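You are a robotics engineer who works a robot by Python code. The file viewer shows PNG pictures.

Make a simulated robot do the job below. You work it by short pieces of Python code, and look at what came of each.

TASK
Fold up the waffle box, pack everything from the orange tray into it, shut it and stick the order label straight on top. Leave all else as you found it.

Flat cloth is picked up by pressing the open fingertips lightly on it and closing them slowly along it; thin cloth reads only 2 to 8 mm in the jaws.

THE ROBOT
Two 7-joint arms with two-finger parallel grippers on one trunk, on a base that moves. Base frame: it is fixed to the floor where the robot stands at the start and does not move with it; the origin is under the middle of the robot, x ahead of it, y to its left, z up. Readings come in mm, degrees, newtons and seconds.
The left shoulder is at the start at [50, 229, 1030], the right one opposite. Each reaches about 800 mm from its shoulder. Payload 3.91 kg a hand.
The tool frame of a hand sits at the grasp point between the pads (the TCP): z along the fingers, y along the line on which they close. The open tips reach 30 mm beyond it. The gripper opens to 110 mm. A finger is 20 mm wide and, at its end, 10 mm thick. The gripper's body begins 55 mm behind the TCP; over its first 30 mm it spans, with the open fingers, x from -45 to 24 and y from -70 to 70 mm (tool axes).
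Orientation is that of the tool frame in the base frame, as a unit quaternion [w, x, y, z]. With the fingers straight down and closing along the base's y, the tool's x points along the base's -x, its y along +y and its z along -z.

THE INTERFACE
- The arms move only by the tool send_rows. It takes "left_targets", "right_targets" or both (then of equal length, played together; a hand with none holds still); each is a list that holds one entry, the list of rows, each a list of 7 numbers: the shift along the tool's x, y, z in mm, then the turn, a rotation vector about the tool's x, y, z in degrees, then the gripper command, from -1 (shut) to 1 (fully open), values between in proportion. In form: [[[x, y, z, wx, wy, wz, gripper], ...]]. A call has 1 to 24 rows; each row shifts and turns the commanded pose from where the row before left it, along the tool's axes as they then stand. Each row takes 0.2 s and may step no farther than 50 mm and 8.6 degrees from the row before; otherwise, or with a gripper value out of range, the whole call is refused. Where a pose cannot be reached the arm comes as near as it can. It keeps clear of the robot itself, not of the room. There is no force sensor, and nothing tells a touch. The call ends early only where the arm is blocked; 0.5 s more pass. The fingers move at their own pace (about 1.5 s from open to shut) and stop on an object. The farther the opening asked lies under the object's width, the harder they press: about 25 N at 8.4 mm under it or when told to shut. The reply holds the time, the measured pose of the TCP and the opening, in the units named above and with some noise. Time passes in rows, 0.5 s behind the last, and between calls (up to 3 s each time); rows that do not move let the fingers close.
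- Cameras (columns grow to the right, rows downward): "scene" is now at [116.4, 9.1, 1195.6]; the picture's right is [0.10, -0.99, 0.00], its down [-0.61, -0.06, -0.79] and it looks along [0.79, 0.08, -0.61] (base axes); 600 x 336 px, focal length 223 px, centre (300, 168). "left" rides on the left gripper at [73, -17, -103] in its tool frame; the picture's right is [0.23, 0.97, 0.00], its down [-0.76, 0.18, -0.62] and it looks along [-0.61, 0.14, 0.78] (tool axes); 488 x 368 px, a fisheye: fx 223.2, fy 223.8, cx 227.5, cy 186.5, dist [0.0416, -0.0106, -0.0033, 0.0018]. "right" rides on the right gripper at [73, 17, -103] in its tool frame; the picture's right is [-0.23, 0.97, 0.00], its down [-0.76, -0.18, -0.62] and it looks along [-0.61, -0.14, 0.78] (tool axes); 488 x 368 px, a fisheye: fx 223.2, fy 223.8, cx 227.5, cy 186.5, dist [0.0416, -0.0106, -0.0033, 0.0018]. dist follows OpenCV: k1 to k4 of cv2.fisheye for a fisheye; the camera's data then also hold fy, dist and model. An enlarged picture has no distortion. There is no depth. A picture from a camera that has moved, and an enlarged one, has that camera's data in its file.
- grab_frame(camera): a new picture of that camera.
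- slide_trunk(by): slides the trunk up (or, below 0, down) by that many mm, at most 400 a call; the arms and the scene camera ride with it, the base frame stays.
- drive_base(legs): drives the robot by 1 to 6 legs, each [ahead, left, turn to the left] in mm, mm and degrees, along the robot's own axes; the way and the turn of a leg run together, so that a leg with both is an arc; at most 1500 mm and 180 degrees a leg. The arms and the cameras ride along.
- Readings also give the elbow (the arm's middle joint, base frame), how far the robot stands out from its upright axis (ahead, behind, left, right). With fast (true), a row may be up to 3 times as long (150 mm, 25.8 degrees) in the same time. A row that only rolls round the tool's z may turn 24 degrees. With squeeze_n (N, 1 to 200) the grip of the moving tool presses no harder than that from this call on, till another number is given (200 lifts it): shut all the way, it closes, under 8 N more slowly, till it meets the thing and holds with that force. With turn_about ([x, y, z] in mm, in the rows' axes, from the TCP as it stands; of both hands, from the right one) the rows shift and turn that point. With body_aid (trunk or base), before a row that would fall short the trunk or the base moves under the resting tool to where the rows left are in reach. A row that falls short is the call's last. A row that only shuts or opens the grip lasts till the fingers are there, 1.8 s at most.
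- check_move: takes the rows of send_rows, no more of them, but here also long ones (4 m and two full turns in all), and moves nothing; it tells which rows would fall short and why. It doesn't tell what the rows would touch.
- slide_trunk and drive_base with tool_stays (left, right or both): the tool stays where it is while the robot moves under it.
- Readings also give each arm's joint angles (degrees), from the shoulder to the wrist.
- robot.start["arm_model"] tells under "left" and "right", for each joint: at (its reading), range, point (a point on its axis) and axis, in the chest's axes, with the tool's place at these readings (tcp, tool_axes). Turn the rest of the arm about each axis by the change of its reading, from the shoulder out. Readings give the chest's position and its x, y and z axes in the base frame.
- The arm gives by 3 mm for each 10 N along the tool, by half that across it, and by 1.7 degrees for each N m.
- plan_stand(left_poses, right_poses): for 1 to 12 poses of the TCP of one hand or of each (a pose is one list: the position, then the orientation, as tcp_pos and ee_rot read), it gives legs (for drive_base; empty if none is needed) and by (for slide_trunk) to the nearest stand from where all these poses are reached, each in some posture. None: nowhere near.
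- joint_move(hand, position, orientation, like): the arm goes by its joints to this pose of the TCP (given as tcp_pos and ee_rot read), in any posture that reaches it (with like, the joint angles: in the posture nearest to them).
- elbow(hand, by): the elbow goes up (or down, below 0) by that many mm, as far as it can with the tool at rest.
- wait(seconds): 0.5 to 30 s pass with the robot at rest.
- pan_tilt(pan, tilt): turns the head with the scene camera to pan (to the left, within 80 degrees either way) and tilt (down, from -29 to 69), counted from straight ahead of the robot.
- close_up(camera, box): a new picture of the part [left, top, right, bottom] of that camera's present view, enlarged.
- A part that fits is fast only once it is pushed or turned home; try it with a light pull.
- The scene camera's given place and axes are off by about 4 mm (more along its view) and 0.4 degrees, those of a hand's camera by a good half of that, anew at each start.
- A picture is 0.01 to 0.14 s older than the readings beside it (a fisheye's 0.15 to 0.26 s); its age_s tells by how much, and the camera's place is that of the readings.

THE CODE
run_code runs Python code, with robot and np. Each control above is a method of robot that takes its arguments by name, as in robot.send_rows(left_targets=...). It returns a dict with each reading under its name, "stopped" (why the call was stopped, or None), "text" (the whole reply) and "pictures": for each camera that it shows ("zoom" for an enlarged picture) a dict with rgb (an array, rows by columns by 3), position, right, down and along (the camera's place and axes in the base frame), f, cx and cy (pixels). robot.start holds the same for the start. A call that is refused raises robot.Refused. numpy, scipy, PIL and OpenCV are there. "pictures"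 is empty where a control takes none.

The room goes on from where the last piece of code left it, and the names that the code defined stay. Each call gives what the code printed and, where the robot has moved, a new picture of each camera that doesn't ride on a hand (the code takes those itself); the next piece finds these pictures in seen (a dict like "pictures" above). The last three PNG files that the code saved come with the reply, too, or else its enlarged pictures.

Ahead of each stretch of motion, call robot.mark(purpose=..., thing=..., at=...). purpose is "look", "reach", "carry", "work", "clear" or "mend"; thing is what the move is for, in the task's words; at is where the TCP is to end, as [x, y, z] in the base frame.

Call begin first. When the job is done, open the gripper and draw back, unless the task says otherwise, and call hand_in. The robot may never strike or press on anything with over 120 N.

Request:
begin()

```text
The code runs in /workdir/runs/start0.
time_s: 0.0
left_tcp_pos: [510.6, 278.1, 1161.7]
left_ee_rot: [0.001, -0.001, 1.0, 0.0]
left_width: 110.1
left_joint angles: [133.2, 29.9, -108.8, 53.2, -62.1, 115.2, -156.6]
left_elbow: [255.6, 369.8, 1213.4]
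right_tcp_pos: [395.7, -127.5, 1121.8]
right_ee_rot: [0.0, 0.0, 1.0, 0.001]
right_width: 109.9
right_joint angles: [120.8, 30.9, -78.4, 90.6, -60.6, 115.2, -110.8]
right_elbow: [285.3, -370.5, 1172.4]
trunk travel left (down, up): [-250.0, 253.0]
robot x, y, heading: [-3.5, -2.4, 0.0]
stands out: [555.0, 295.0, 434.0, 438.0]
chest position: [0.5, 0.0, 1031.3]
chest axes: [[1.0, 0.0, 0.0], [0.0, 1.0, 0.0], [0.0, 0.0, 1.0]]
head pan, tilt: [5.9, 37.5]
at 0 s; pictures: scene
```

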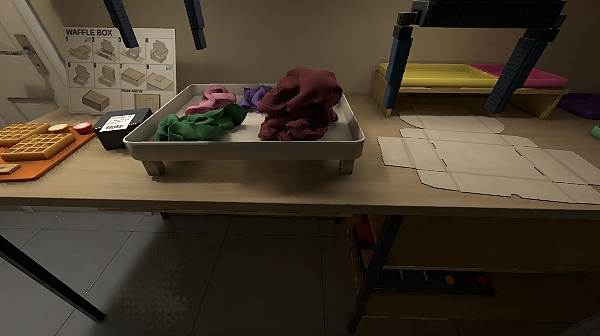

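```python
import json
from PIL import Image
print(robot.start.keys())
print(robot.start['text'])
print(json.dumps(robot.start['arm_model'],default=str))
r=robot.close_up(camera='scene',box=[55,20,185,120])
z=r['pictures']['zoom']; print(z['rgb'].shape, {k:v for k,v in z.items() if k!='rgb'})
Image.fromarray(z['rgb']).save('a.png')
r=robot.close_up(camera='scene',box=[0,90,160,190])
Image.fromarray(r['pictures']['zoom']['rgb']).save('b.png')
r=robot.close_up(camera='scene',box=[360,90,600,220])
Image.fromarray(r['pictures']['zoom']['rgb']).save('c.png')
```

```text
dict_keys(['stopped', 'text', 'time_s', 'left_tcp_pos', 'left_ee_rot', 'left_width', 'left_joint angles', 'left_elbow', 'right_tcp_pos', 'right_ee_rot', 'right_width', 'right_joint angles', 'right_elbow', 'trunk travel left (down, up)', 'robot x, y, heading', 'stands out', 'chest position', 'chest axes', 'head pan, tilt', 'pictures', 'arm_model'])
time_s: 0.0
left_tcp_pos: [510.6, 278.1, 1161.7]
left_ee_rot: [0.001, -0.001, 1.0, 0.0]
left_width: 110.1
left_joint angles: [133.2, 29.9, -108.8, 53.2, -62.1, 115.2, -156.6]
left_elbow: [255.6, 369.8, 1213.4]
right_tcp_pos: [395.7, -127.5, 1121.8]
right_ee_rot: [0.0, 0.0, 1.0, 0.001]
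right_width: 109.9
right_joint angles: [120.8, 30.9, -78.4, 90.6, -60.6, 115.2, -110.8]
right_elbow: [285.3, -370.5, 1172.4]
trunk travel left (down, up): [-250.0, 253.0]
robot x, y, heading: [-3.5, -2.4, 0.0]
stands out: [555.0, 295.0, 434.0, 438.0]
chest position: [0.5, 0.0, 1031.3]
chest axes: [[1.0, 0.0, 0.0], [0.0, 1.0, 0.0], [0.0, 0.0, 1.0]]
head pan, tilt: [5.9, 37.5]
{"left": {"at": [133.19, 29.93, -108.83, 53.25, -62.15, 115.16, -156.6], "range": [[-66.0, 170.0], [-23.0, 147.0], [-147.0, 147.0], [2.0, 144.0], [-164.0, 164.0], [-115.0, 115.0], [-172.0, 172.0]], "point": [[50.0, 164.6, 0.0], [50.0, 229.0, 0.0], [108.8, 275.4, 55.2], [257.2, 367.3, 185.6], [340.3, 350.7, 234.9], [509.8, 277.5, 321.7], [509.8, 277.5, 266.7]], "axis": [[0.0, -1.0, 0.0], [-0.6845, 0.0, 0.7291], [-0.6318, -0.499, -0.5932], [0.5304, 0.2798, -0.8003], [-0.831, 0.3586, -0.4253], [0.3963, 0.9181, -0.0002], [-0.0001, 0.0003, 1.0]], "slides": [false, false, false, false, false, false, false], "tcp": [509.8, 277.5, 131.7], "tool_axes": [[-1.0, -0.0009, -0.0001], [-0.0009, 1.0, -0.0003], [0.0001, -0.0003, -1.0]]}, "right": {"at": [120.85, 30.9, -78.45, 90.6, -60.57, 115.16, -110.82], "range": [[-66.0, 170.0], [-23.0, 147.0], [-147.0, 147.0], [2.0, 144.0], [-164.0, 164.0], [-115.0, 115.0], [-172.0, 172.0]], "point": [[50.0, -164.6, 0.0], [50.0, -229.0, 0.0], [118.5, -276.8, 40.9], [285.0, -371.4, 145.0], [330.6, -300.2, 194.7], [396.2, -127.7, 281.5], [396.2, -127.6, 226.5]], "axis": [[0.0, -1.0, 0.0], [0.5127, 0.0, -0.8585], [0.7367, -0.5135, 0.44], [-0.5906, -0.1718, 0.7884], [0.3216, 0.846, 0.4253], [-0.9348, 0.3552, 0.0003], [-0.0002, 0.0002, -1.0]], "slides": [false, false, false, false, false, false, false], "tcp": [396.2, -127.6, 91.5], "tool_axes": [[-1.0, -0.0002, 0.0002], [-0.0002, 1.0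, 0.0002], [-0.0002, 0.0002, -1.0]]}}
(336, 600, 3) {'position': array([ 116.4,    9.1, 1195.6]), 'right': array([ 0.1035, -0.9946,  0.    ]), 'down': array([-0.6058, -0.063 , -0.7931]), 'along': array([ 0.7889,  0.0821, -0.6091]), 'f': 747.8, 'cx': 904.8, 'cy': 497.3, 'age_s': 0.023}
at 0 s; pictures: a.png, b.png, c.png
```

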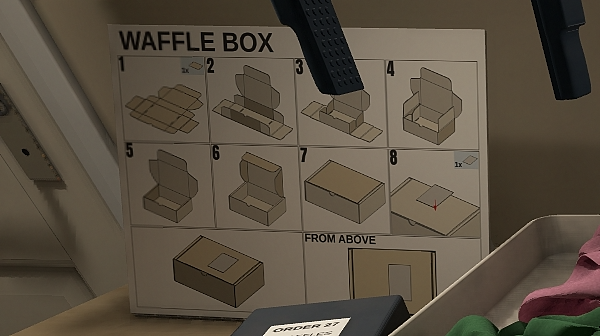

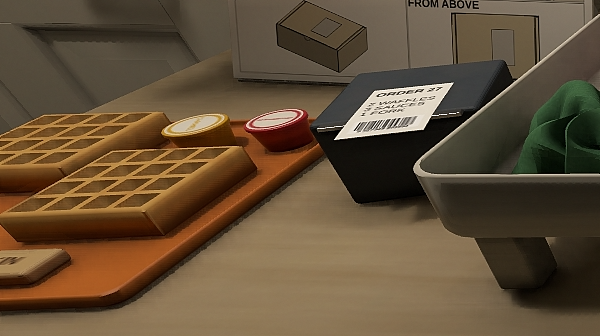

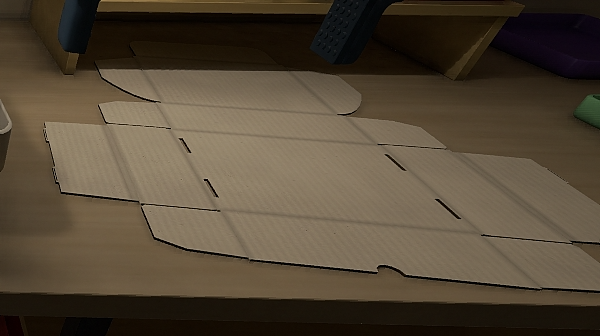

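```python
def zoom(box,name,cam='scene',scale=1.0,gain=1.0):
    r=robot.close_up(camera=cam,box=box)
    z=r['pictures']['zoom']
    im=Image.fromarray(np.clip(z['rgb'].astype(float)*gain,0,255).astype(np.uint8))
    if scale!=1: im=im.resize((int(im.width*scale),int(im.height*scale)),Image.LANCZOS)
    im.save(name); return z
zoom([62,34,122,68],'a.png',scale=2,gain=1.8)
zoom([115,34,175,68],'b.png',scale=2,gain=1.8)
zoom([62,58,180,118],'c.png',scale=2,gain=1.8)
```

```text
at 0 s; pictures: a.png, b.png, c.png
```

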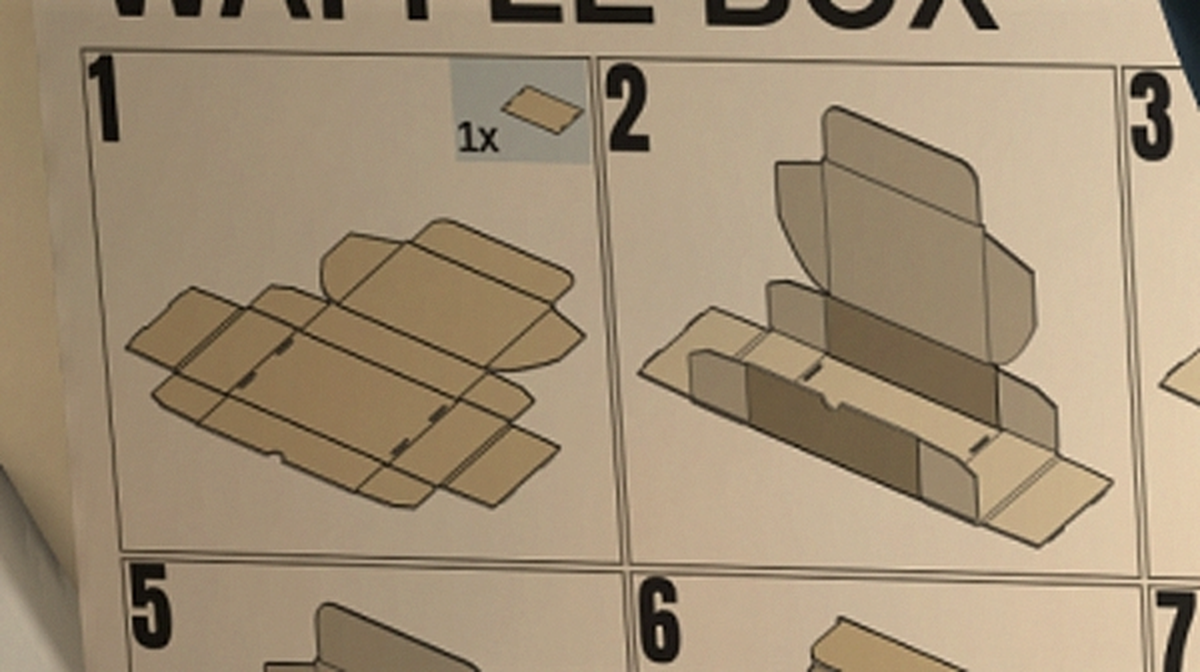

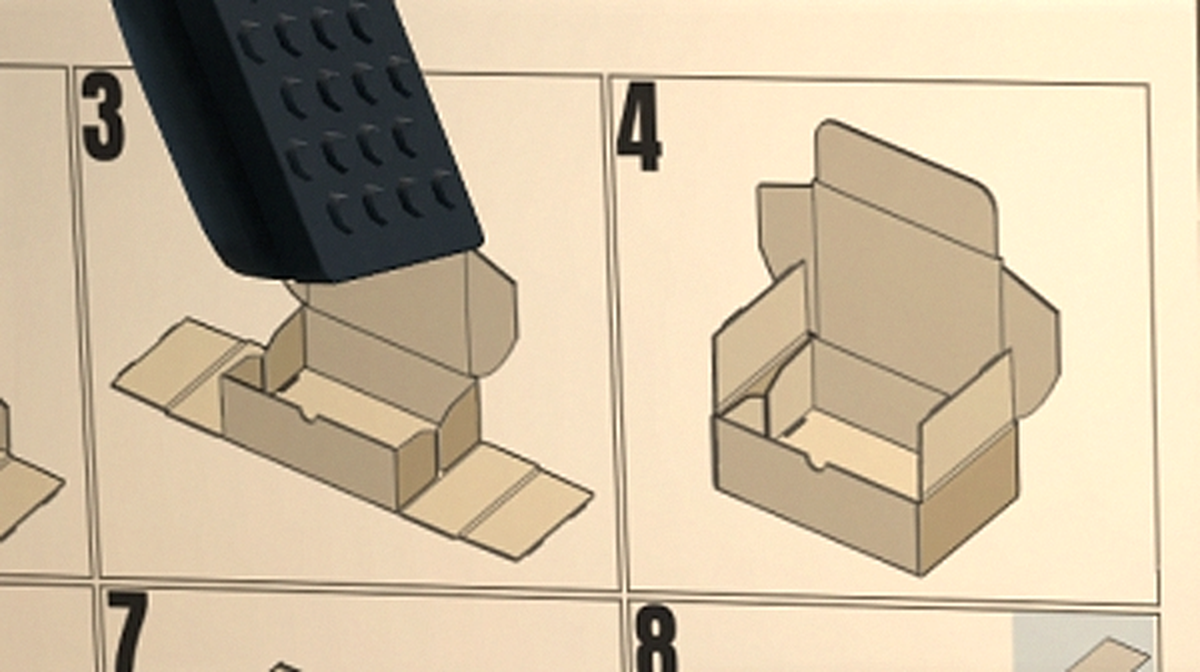

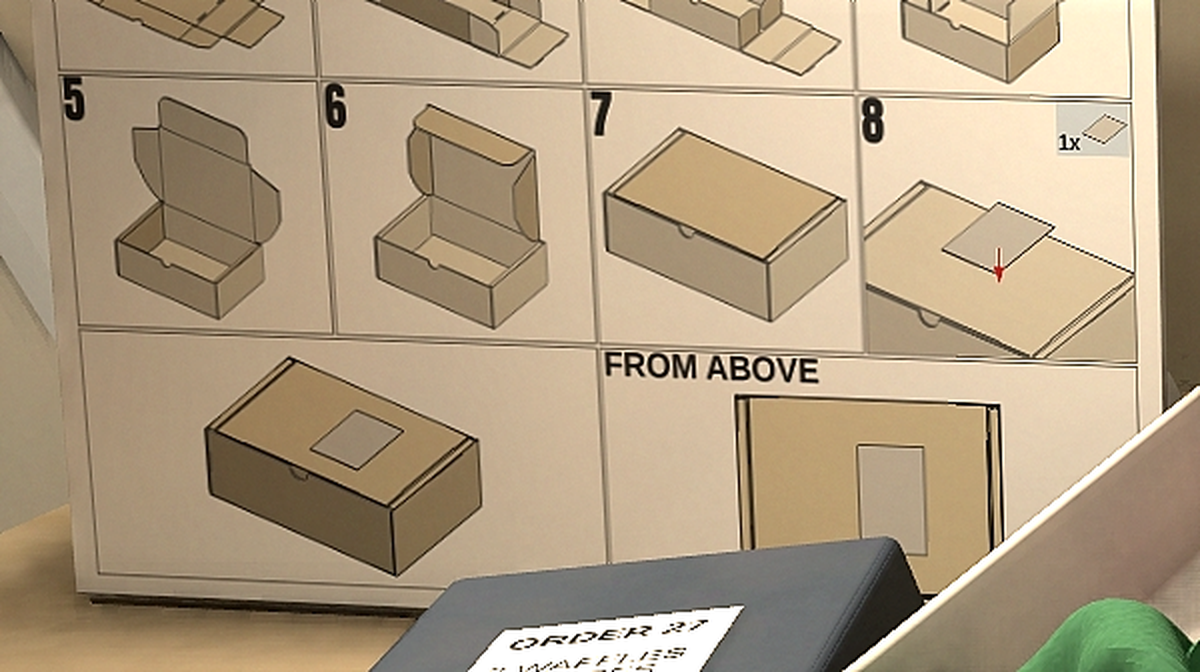

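```python
import pickle, cv2
from scipy.spatial.transform import Rotation as Rot
P={}
def grab(cam,key=None,name=None,scale=2,gain=1.5):
    r=robot.grab_frame(camera=cam); p=r['pictures'][cam]
    if key: P[key]=p
    if name: save(p,name,scale,gain)
    return p
def save(p,name,scale=2,gain=1.5):
    im=Image.fromarray(np.clip(p['rgb'].astype(float)*gain,0,255).astype(np.uint8))
    im=im.resize((int(im.width*scale),int(im.height*scale)),Image.LANCZOS); im.save(name)
grab('scene','s0')
p=grab('left','l0','a.png'); print({k:v for k,v in p.items() if k!='rgb'})
p=grab('right','r0','b.png'); print({k:v for k,v in p.items() if k!='rgb'})
P['z_blank0']=robot.close_up(camera='scene',box=[360,90,600,220])['pictures']['zoom']
P['z_tray0']=robot.close_up(camera='scene',box=[0,90,160,190])['pictures']['zoom']
robot.mark(purpose='look',thing='orange tray and order label',at=[510,278,1162])
r=robot.pan_tilt(pan=52,tilt=30); print(r['text'])
grab('scene','s1','c.png')
```

```text
{'position': array([ 438.2,  260.3, 1265.2]), 'right': array([-0.2292,  0.9733, -0.0011]), 'down': array([0.7617, 0.1801, 0.6224]), 'along': array([ 0.6061,  0.1419, -0.7827]), 'f': 223.2, 'cx': 227.5, 'cy': 186.5, 'fy': 223.8, 'dist': array([ 0.0416, -0.0106, -0.0033,  0.0018]), 'model': 'fisheye', 'age_s': 0.234}
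{'position': array([ 323.3, -110.7, 1225.7]), 'right': array([2.272e-01, 9.739e-01, 1.000e-04]), 'down': array([ 0.7613, -0.1776,  0.6236]), 'along': array([ 0.6072, -0.1415, -0.7817]), 'f': 223.2, 'cx': 227.5, 'cy': 186.5, 'fy': 223.8, 'dist': array([ 0.0416, -0.0106, -0.0033,  0.0018]), 'model': 'fisheye', 'age_s': 0.198}
time_s: 1.5
left_tcp_pos: [510.6, 278.0, 1161.7]
left_ee_rot: [0.001, -0.001, 1.0, 0.0]
left_width: 110.1
left_joint angles: [133.2, 29.9, -108.8, 53.2, -62.1, 115.2, -156.6]
left_elbow: [255.6, 369.8, 1213.4]
right_tcp_pos: [395.7, -127.5, 1121.8]
right_ee_rot: [0.0, 0.0, 1.0, 0.001]
right_width: 109.9
right_joint angles: [120.8, 30.9, -78.4, 90.6, -60.6, 115.2, -110.8]
right_elbow: [285.3, -370.5, 1172.4]
trunk travel left (down, up): [-250.0, 253.0]
robot x, y, heading: [-3.5, -2.4, 0.0]
stands out: [555.0, 295.0, 434.0, 438.0]
chest position: [0.5, 0.0, 1031.3]
chest axes: [[1.0, 0.0, 0.0], [0.0, 1.0, 0.0], [0.0, 0.0, 1.0]]
head pan, tilt: [51.9, 30.0]
at 2 s; pictures: scene, a.png, b.png, c.png
```

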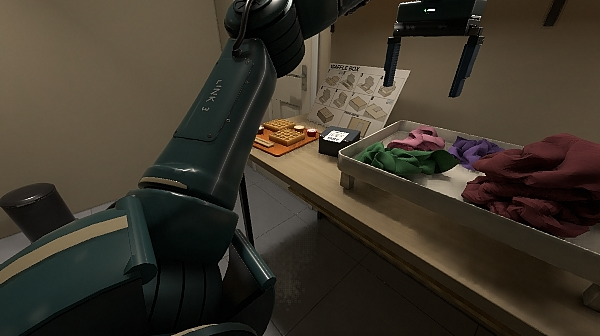

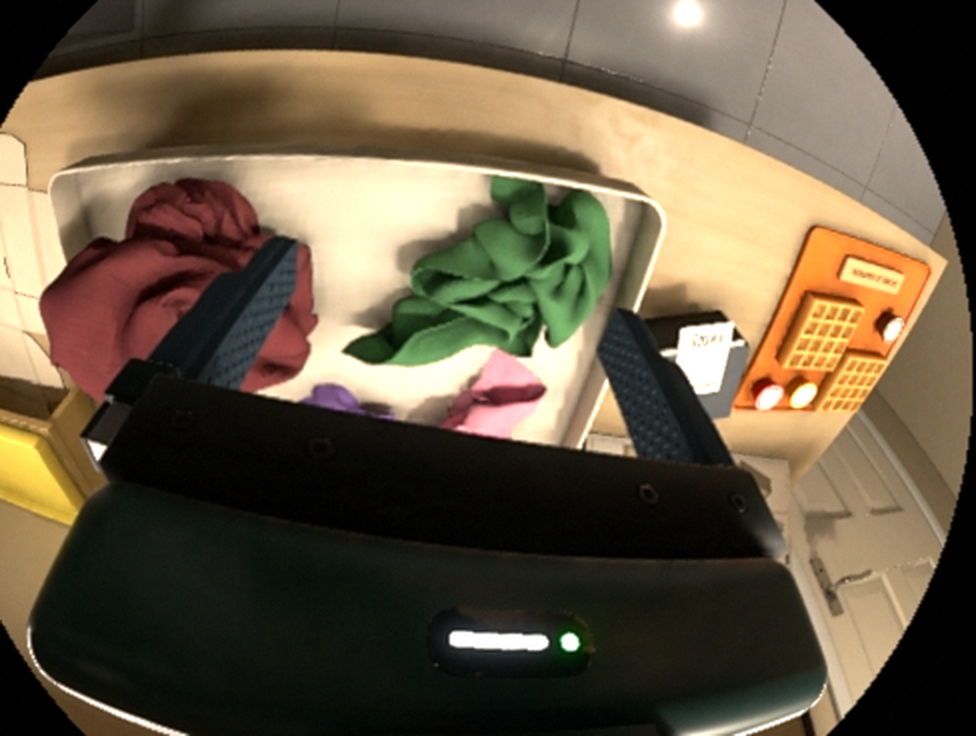

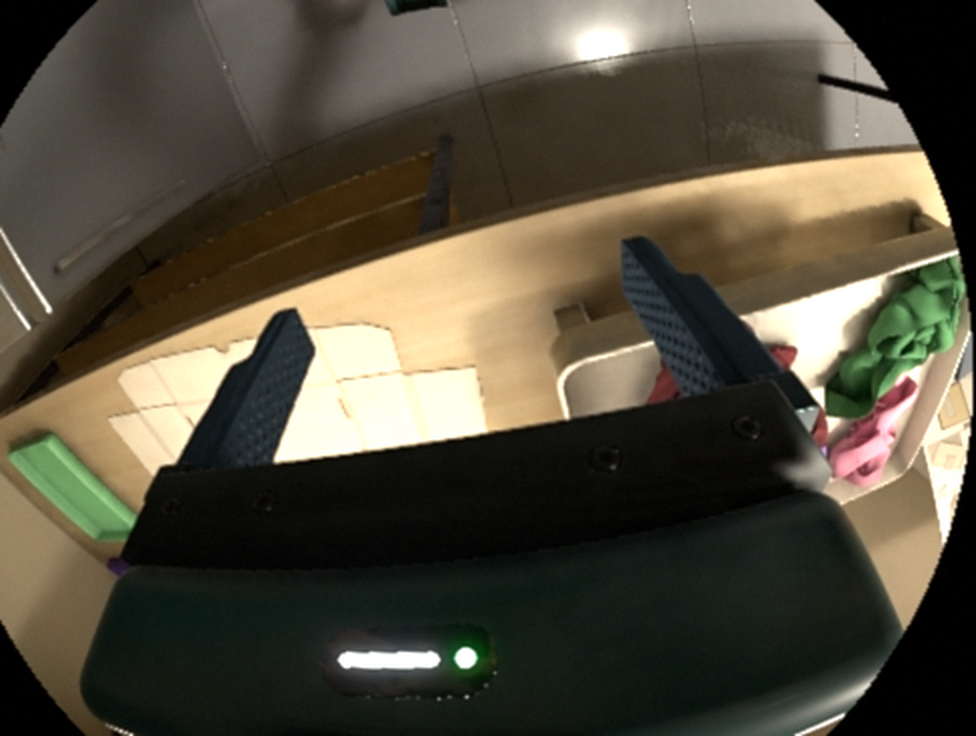

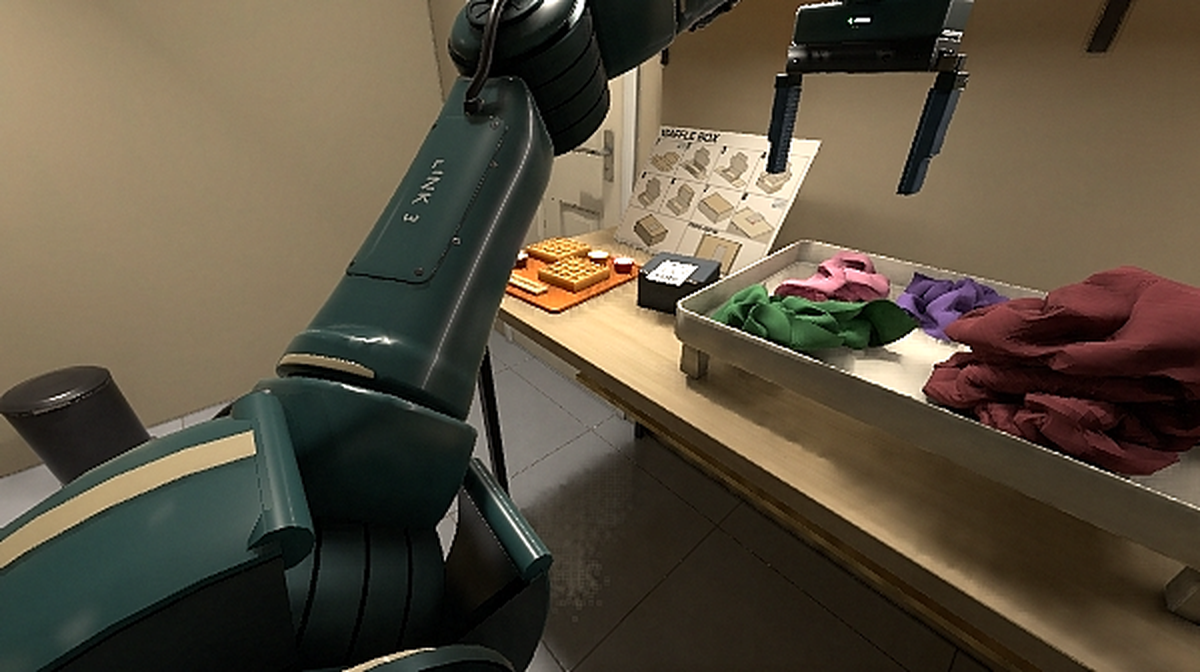

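```python
P['z_tray1']=zoom([245,105,375,175],'a.png',scale=2,gain=1.3)
P['zl_tray']=zoom([310,100,480,225],'b.png',cam='left',scale=2,gain=1.0)
P['z_sheet1']=zoom([300,55,420,145],'c.png',scale=2,gain=1.3)
for k in ['z_tray1','zl_tray']: print({a:b for a,b in P[k].items() if a!='rgb'},P[k]['rgb'].shape)
```

```text
{'position': array([  85.7,   72.1, 1207.3]), 'right': array([ 0.7872, -0.6167,  0.    ]), 'down': array([-0.3082, -0.3935, -0.8661]), 'along': array([ 0.5341,  0.6818, -0.4998]), 'f': 1027.2, 'cx': 253.8, 'cy': 297.2, 'age_s': 0.035} (336, 600, 3)
{'position': array([ 438.2,  260.3, 1265.2]), 'right': array([-0.2292,  0.9733, -0.0011]), 'down': array([0.7617, 0.18  , 0.6224]), 'along': array([ 0.6061,  0.1418, -0.7827]), 'f': 199.6, 'cx': 59.9, 'cy': 427.8, 'age_s': 0.246} (488, 488, 3)
at 2 s; pictures: a.png, b.png, c.png
```

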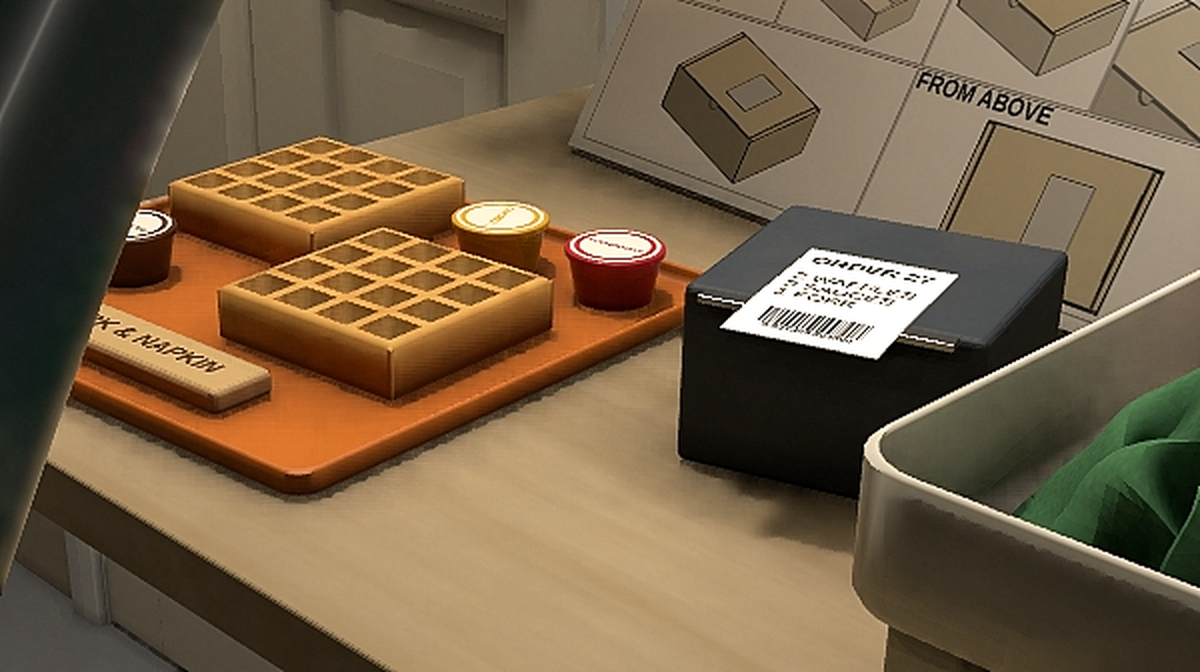

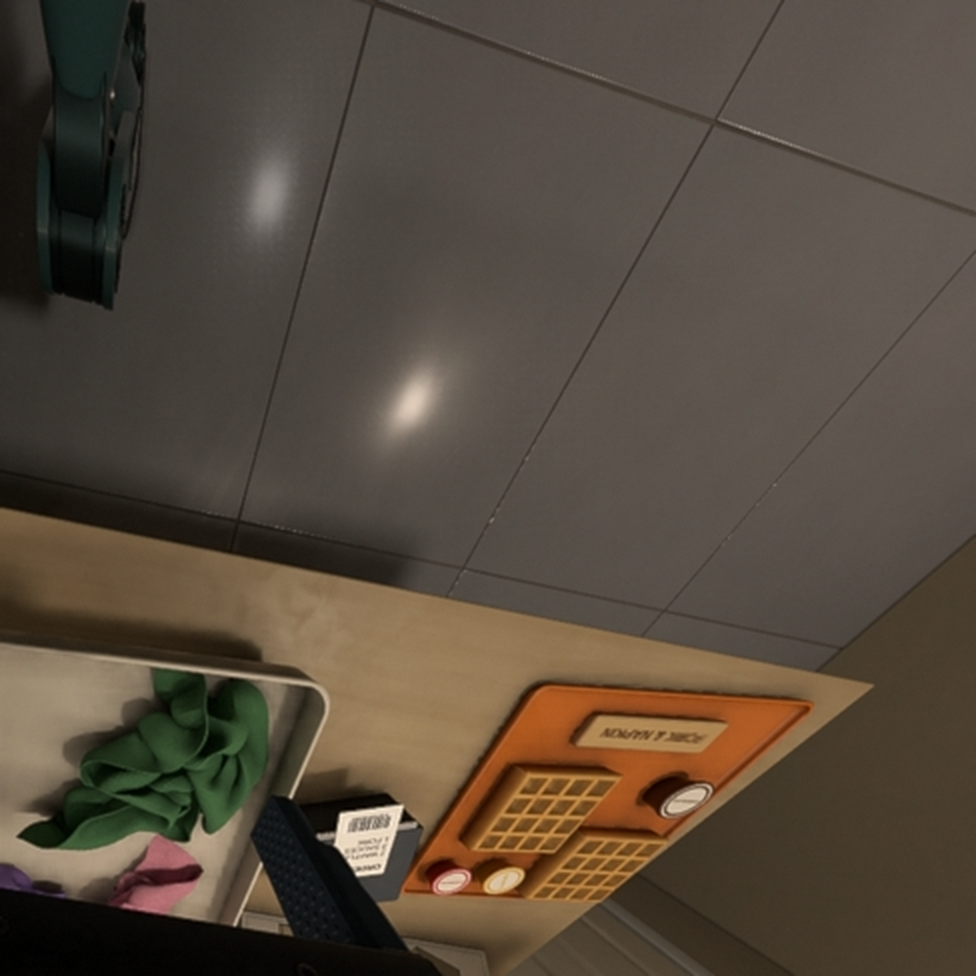

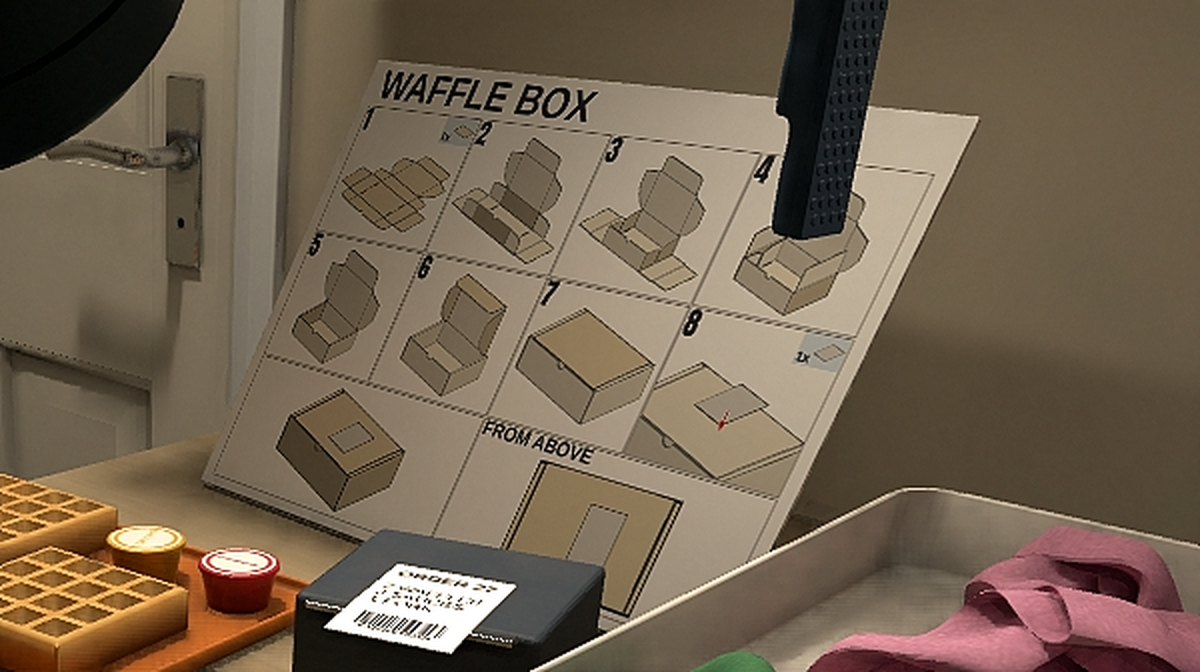

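```python
def ray(p,u,v):
    if p.get('model')=='fisheye':
        K=np.array([[p['f'],0,p['cx']],[0,p['fy'],p['cy']],[0,0,1.]])
        x=(u-p['cx'])/p['f']; y=(v-p['cy'])/p['fy']; td=np.hypot(x,y); th=td; k=p['dist']
        for _ in range(20): th=td/(1+k[0]*th**2+k[1]*th**4+k[2]*th**6+k[3]*th**8)
        s=np.sin(th)/max(td,1e-9); d=np.array([x*s,y*s,np.cos(th)])
    else:
        d=np.array([(u-p['cx'])/p['f'],(v-p['cy'])/p.get('fy',p['f']),1.])
    w=d[0]*np.array(p['right'])+d[1]*np.array(p['down'])+d[2]*np.array(p['along'])
    return np.array(p['position'],float), w/np.linalg.norm(w)
def proj(p,X):
    X=np.atleast_2d(np.array(X,float))-p['position']
    x=X@p['right']; y=X@p['down']; z=X@p['along']
    if p.get('model')=='fisheye':
        r=np.hypot(x,y); th=np.arctan2(r,z); k=p['dist']
        td=th*(1+k[0]*th**2+k[1]*th**4+k[2]*th**6+k[3]*th**8); r=np.maximum(r,1e-9)
        return np.stack([p['cx']+p['f']*td*x/r,p['cy']+p['fy']*td*y/r],1)
    return np.stack([p['cx']+p['f']*x/z,p['cy']+p['f']*y/z],1)
def onz(p,u,v,z):
    o,d=ray(p,u,v); return o+d*(z-o[2])/d[2]
def tri(*obs):
    A=np.zeros((3,3));b=np.zeros(3);rs=[]
    for p,u,v in obs:
        o,d=ray(p,u,v);M=np.eye(3)-np.outer(d,d);A+=M;b+=M@o;rs.append((o,M))
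    X=np.linalg.solve(A,b); return X,[round(float(np.linalg.norm(M@(X-o))),1) for o,M in rs]
np.set_printoptions(precision=1,suppress=True,linewidth=150)
print(tri((P['z_tray1'],300/2,475/2),(P['zl_tray'],540/2,687/2),(P['z_tray0'],115,297)))
print('label', tri((P['z_tray1'],720/2,328/2),(P['zl_tray'],403/2,805/2),(P['z_tray0'],335,139)))
robot.mark(purpose='look',thing='waffle box blank',at=[396,-128,1122])
r=robot.pan_tilt(pan=-38,tilt=32)
grab('scene','s2','a.png')
P['zr_blank']=zoom([40,150,260,260],'b.png',cam='right',scale=2,gain=1.0)
```

```text
(array([457. , 683.5, 852.8]), [5.0, 4.8, 1.9])
label (array([579. , 581.9, 917.1]), [5.3, 4.1, 1.2])
at 4 s; pictures: scene, a.png, b.png
```

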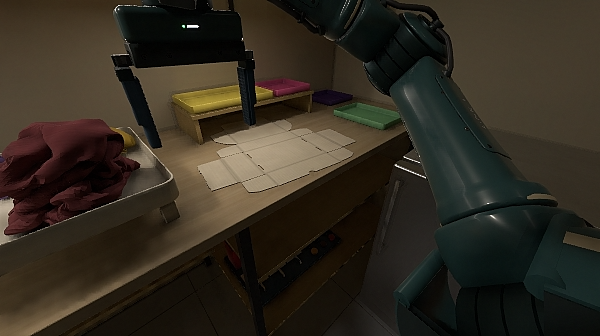

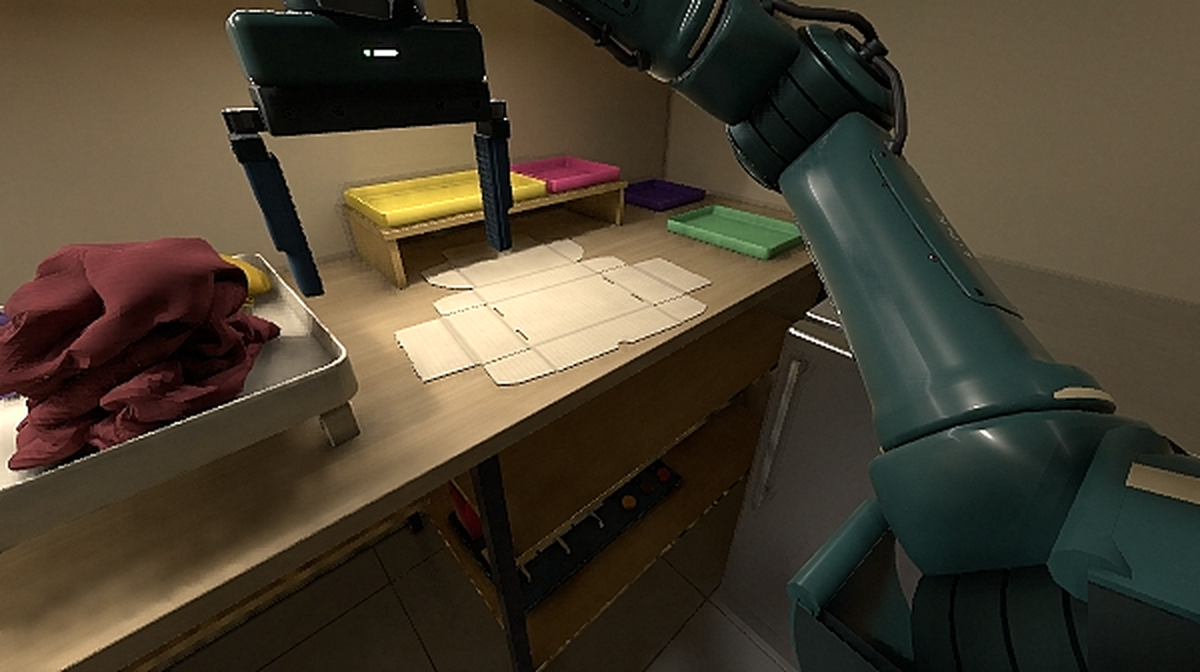

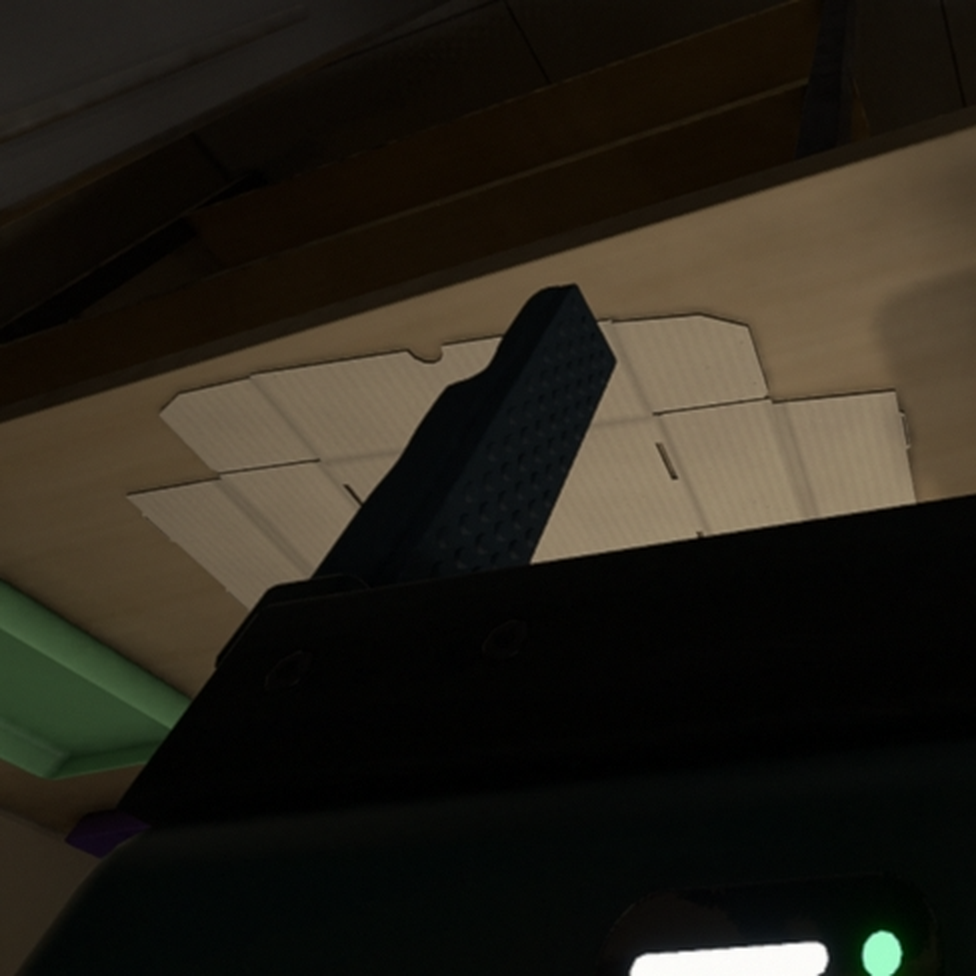

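```python
P['z2a']=zoom([190,110,365,200],'a.png',scale=2,gain=1.8)
P['z2b']=zoom([330,130,500,336],'b.png',scale=2,gain=2.5)
P['z2c']=zoom([160,70,360,150],'c.png',scale=2,gain=2)
for k in ['z2a','z2b','z2c']: print(P[k]['rgb'].shape)
```

```text
(336, 600, 3)
(336, 600, 3)
(336, 600, 3)
at 4 s; pictures: a.png, b.png, c.png
```

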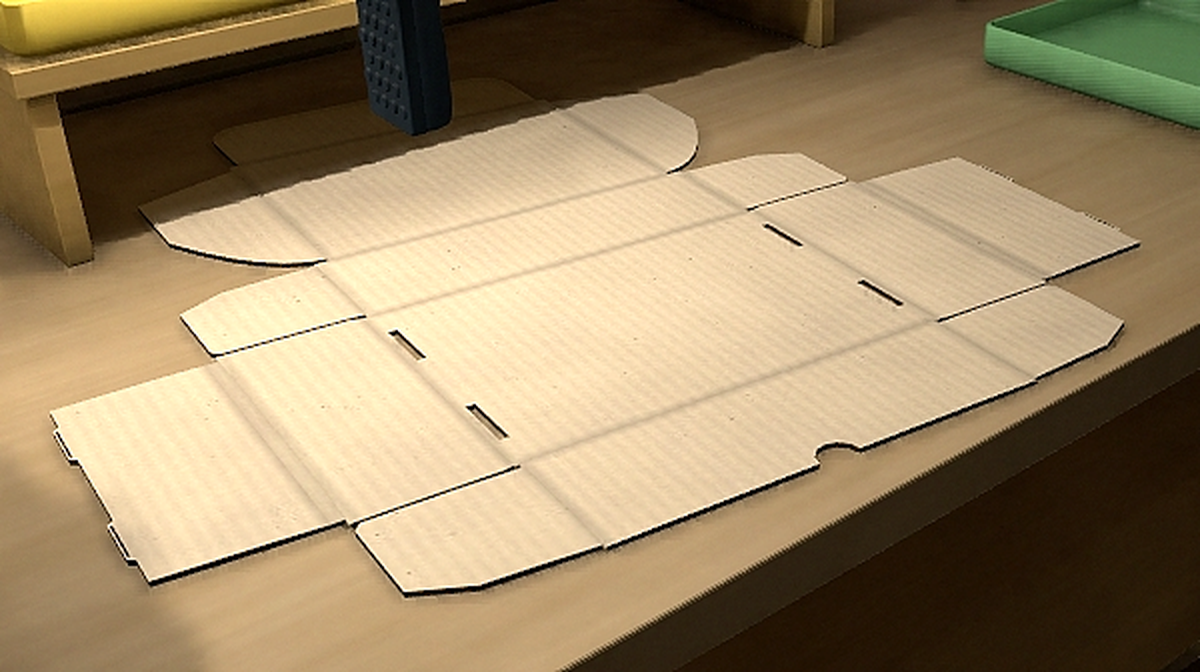

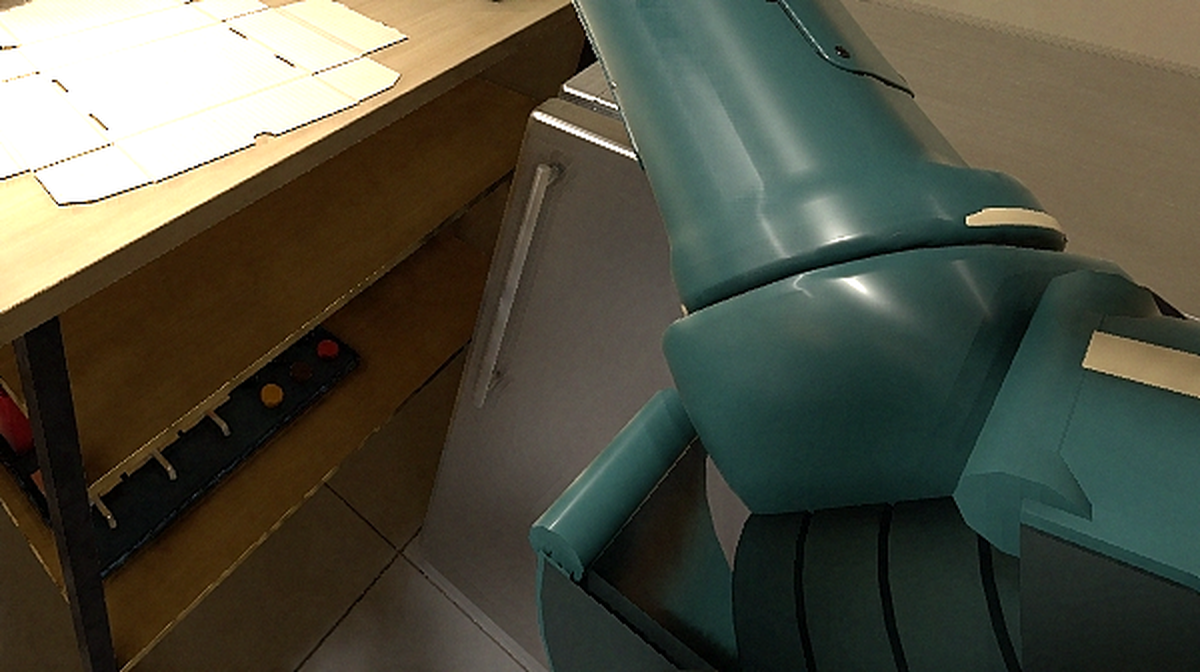

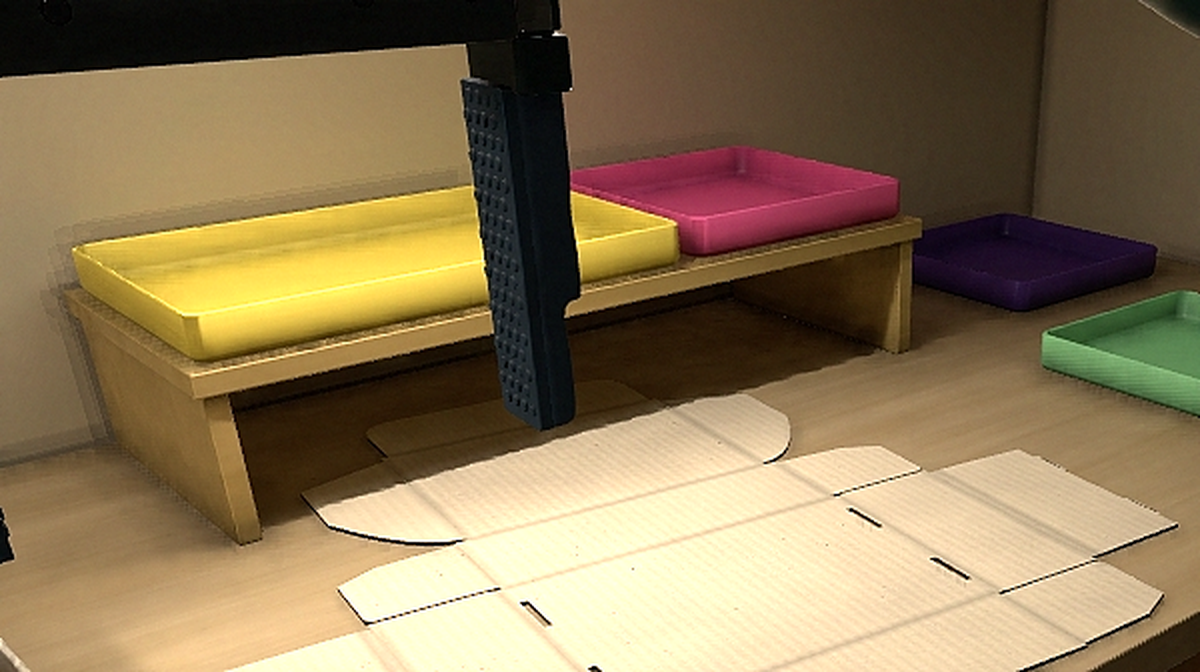

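```python
a=P['z2a'];b=P['zr_blank'];c=P['z_blank0']
for nm,o in {'innerLfront':[(a,150/2,581/2),(b,896/2,392/2),(c,62,192)],'frontLcorner':[(a,519/2,466/2),(b,653/2,414/2),(c,220,210)],'frontRcorner':[(a,938/2,321/2),(b,320/2,461/2),(c,481,235)],'innerRfront':[(a,1139/2,243/2),(b,127/2,494/2)],'earL':[(a,404/2,593/2),(b,748/2,326/2),(c,154,238)]}.items(): print(nm,tri(*o))
def ortho(p,x0,x1,y0,y1,z,s=2,gain=1.5,grid=50):
    xs=np.arange(x1,x0,-1/s); ys=np.arange(y1,y0,-1/s)
    X,Y=np.meshgrid(xs,ys,indexing='ij')
    uv=proj(p,np.stack([X.ravel(),Y.ravel(),np.full(X.size,z)],1)).astype(np.float32)
    im=cv2.remap(p['rgb'],uv[:,0].reshape(X.shape)-0.5*0,uv[:,1].reshape(X.shape)-0.5*0,cv2.INTER_CUBIC)
    im=np.ascontiguousarray(np.clip(im.astype(float)*gain,0,255).astype(np.uint8))
    if grid:
        for x in np.arange(np.ceil(x0/grid)*grid,x1,grid):
            r=int((x1-x)*s); cv2.line(im,(0,r),(12,r),(0,255,255),1); cv2.putText(im,str(int(x)),(14,r+4),0,0.4,(0,255,255),1)
            for y in np.arange(np.ceil(y0/grid)*grid,y1,grid):
                cv2.drawMarker(im,(int((y1-y)*s),r),(0,200,255),cv2.MARKER_CROSS,5,1)
        for y in np.arange(np.ceil(y0/grid)*grid,y1,grid):
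            cc=int((y1-y)*s); cv2.putText(im,str(int(y)),(cc-15,12),0,0.4,(0,255,255),1)
    return im
Image.fromarray(ortho(a,380,960,-750,-120,852)).save('a.png')
print('fridge foot',onz(P['z2b'],420/2,545/2,0),onz(P['z2b'],545/2,650/2,0))
```

```text
innerLfront (array([ 615.3, -160.7,  842.3]), [1.7, 5.9, 6.1])
frontLcorner (array([ 601.5, -317.8,  839.3]), [2.4, 3.1, 4.7])
frontRcorner (array([ 593.6, -563. ,  833.7]), [2.7, 1.2, 3.4])
innerRfront (array([ 590.3, -716.1,  834.7]), [1.8, 1.8])
earL (array([ 549.4, -235.8,  840.4]), [1.5, 3.9, 4.9])
fridge foot [ 410.3 -699.1    0. ] [ 202.2 -723.6    0. ]
at 4 s; pictures: a.png
```

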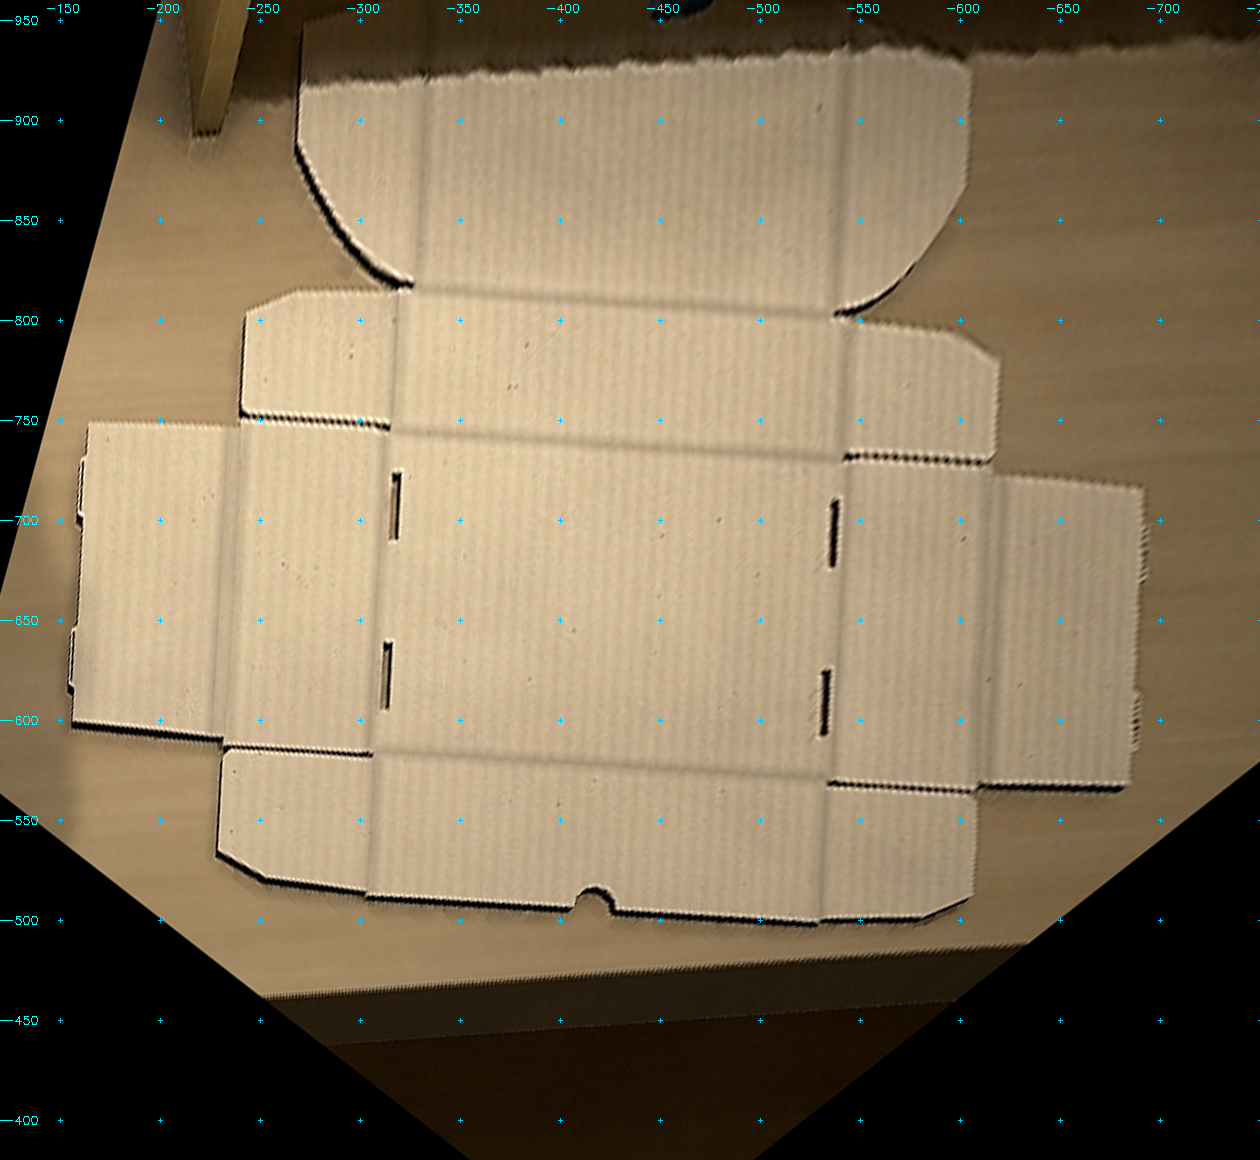

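```python
for z in (0,100,200): print('base part',z,onz(P['zl_tray'],112/2,305/2,z),onz(P['zl_tray'],145/2,30/2,z), onz(P['r0'],445/2,5/2,z))
f=onz(P['z2b'],420/2,545/2,0); o,d=ray(P['z2b'],535/2,112/2); t=((f-o)[:2]@d[:2])/(d[:2]@d[:2]); print('fridge top',o+t*d)
print('red top',tri((P['s0'],312,69),(P['s2'],70,120)))
print('edge',[onz(P['s0'],u,v,842) for u,v in [(0,197),(300,204),(599,210)]])
P['zr_floor']=zoom([0,0,300,200],'a.png',cam='right',scale=2,gain=2.5)
P['zl_floor']=zoom([100,0,400,60],'b.png',cam='left',scale=2,gain=2)
```

```text
base part 0 [ 99.  163.6   0. ] [-163.  157.    0.] [160.1 -97.4   0. ]
base part 100 [125.8 171.2 100. ] [-115.5  165.2  100. ] [173.4 -98.5 100. ]
base part 200 [152.6 178.9 200. ] [-68.  173.3 200. ] [186.7 -99.6 200. ]
fridge top [ 409.1 -699.7  820.8]
red top (array([ 699.5,   40.1, 1055.5]), [0.4, 0.4])
edge [array([399.6, 711.1, 842. ]), array([447.7,  43.6, 842. ]), array([ 495.6, -580.8,  842. ])]
at 4 s; pictures: a.png, b.png
```

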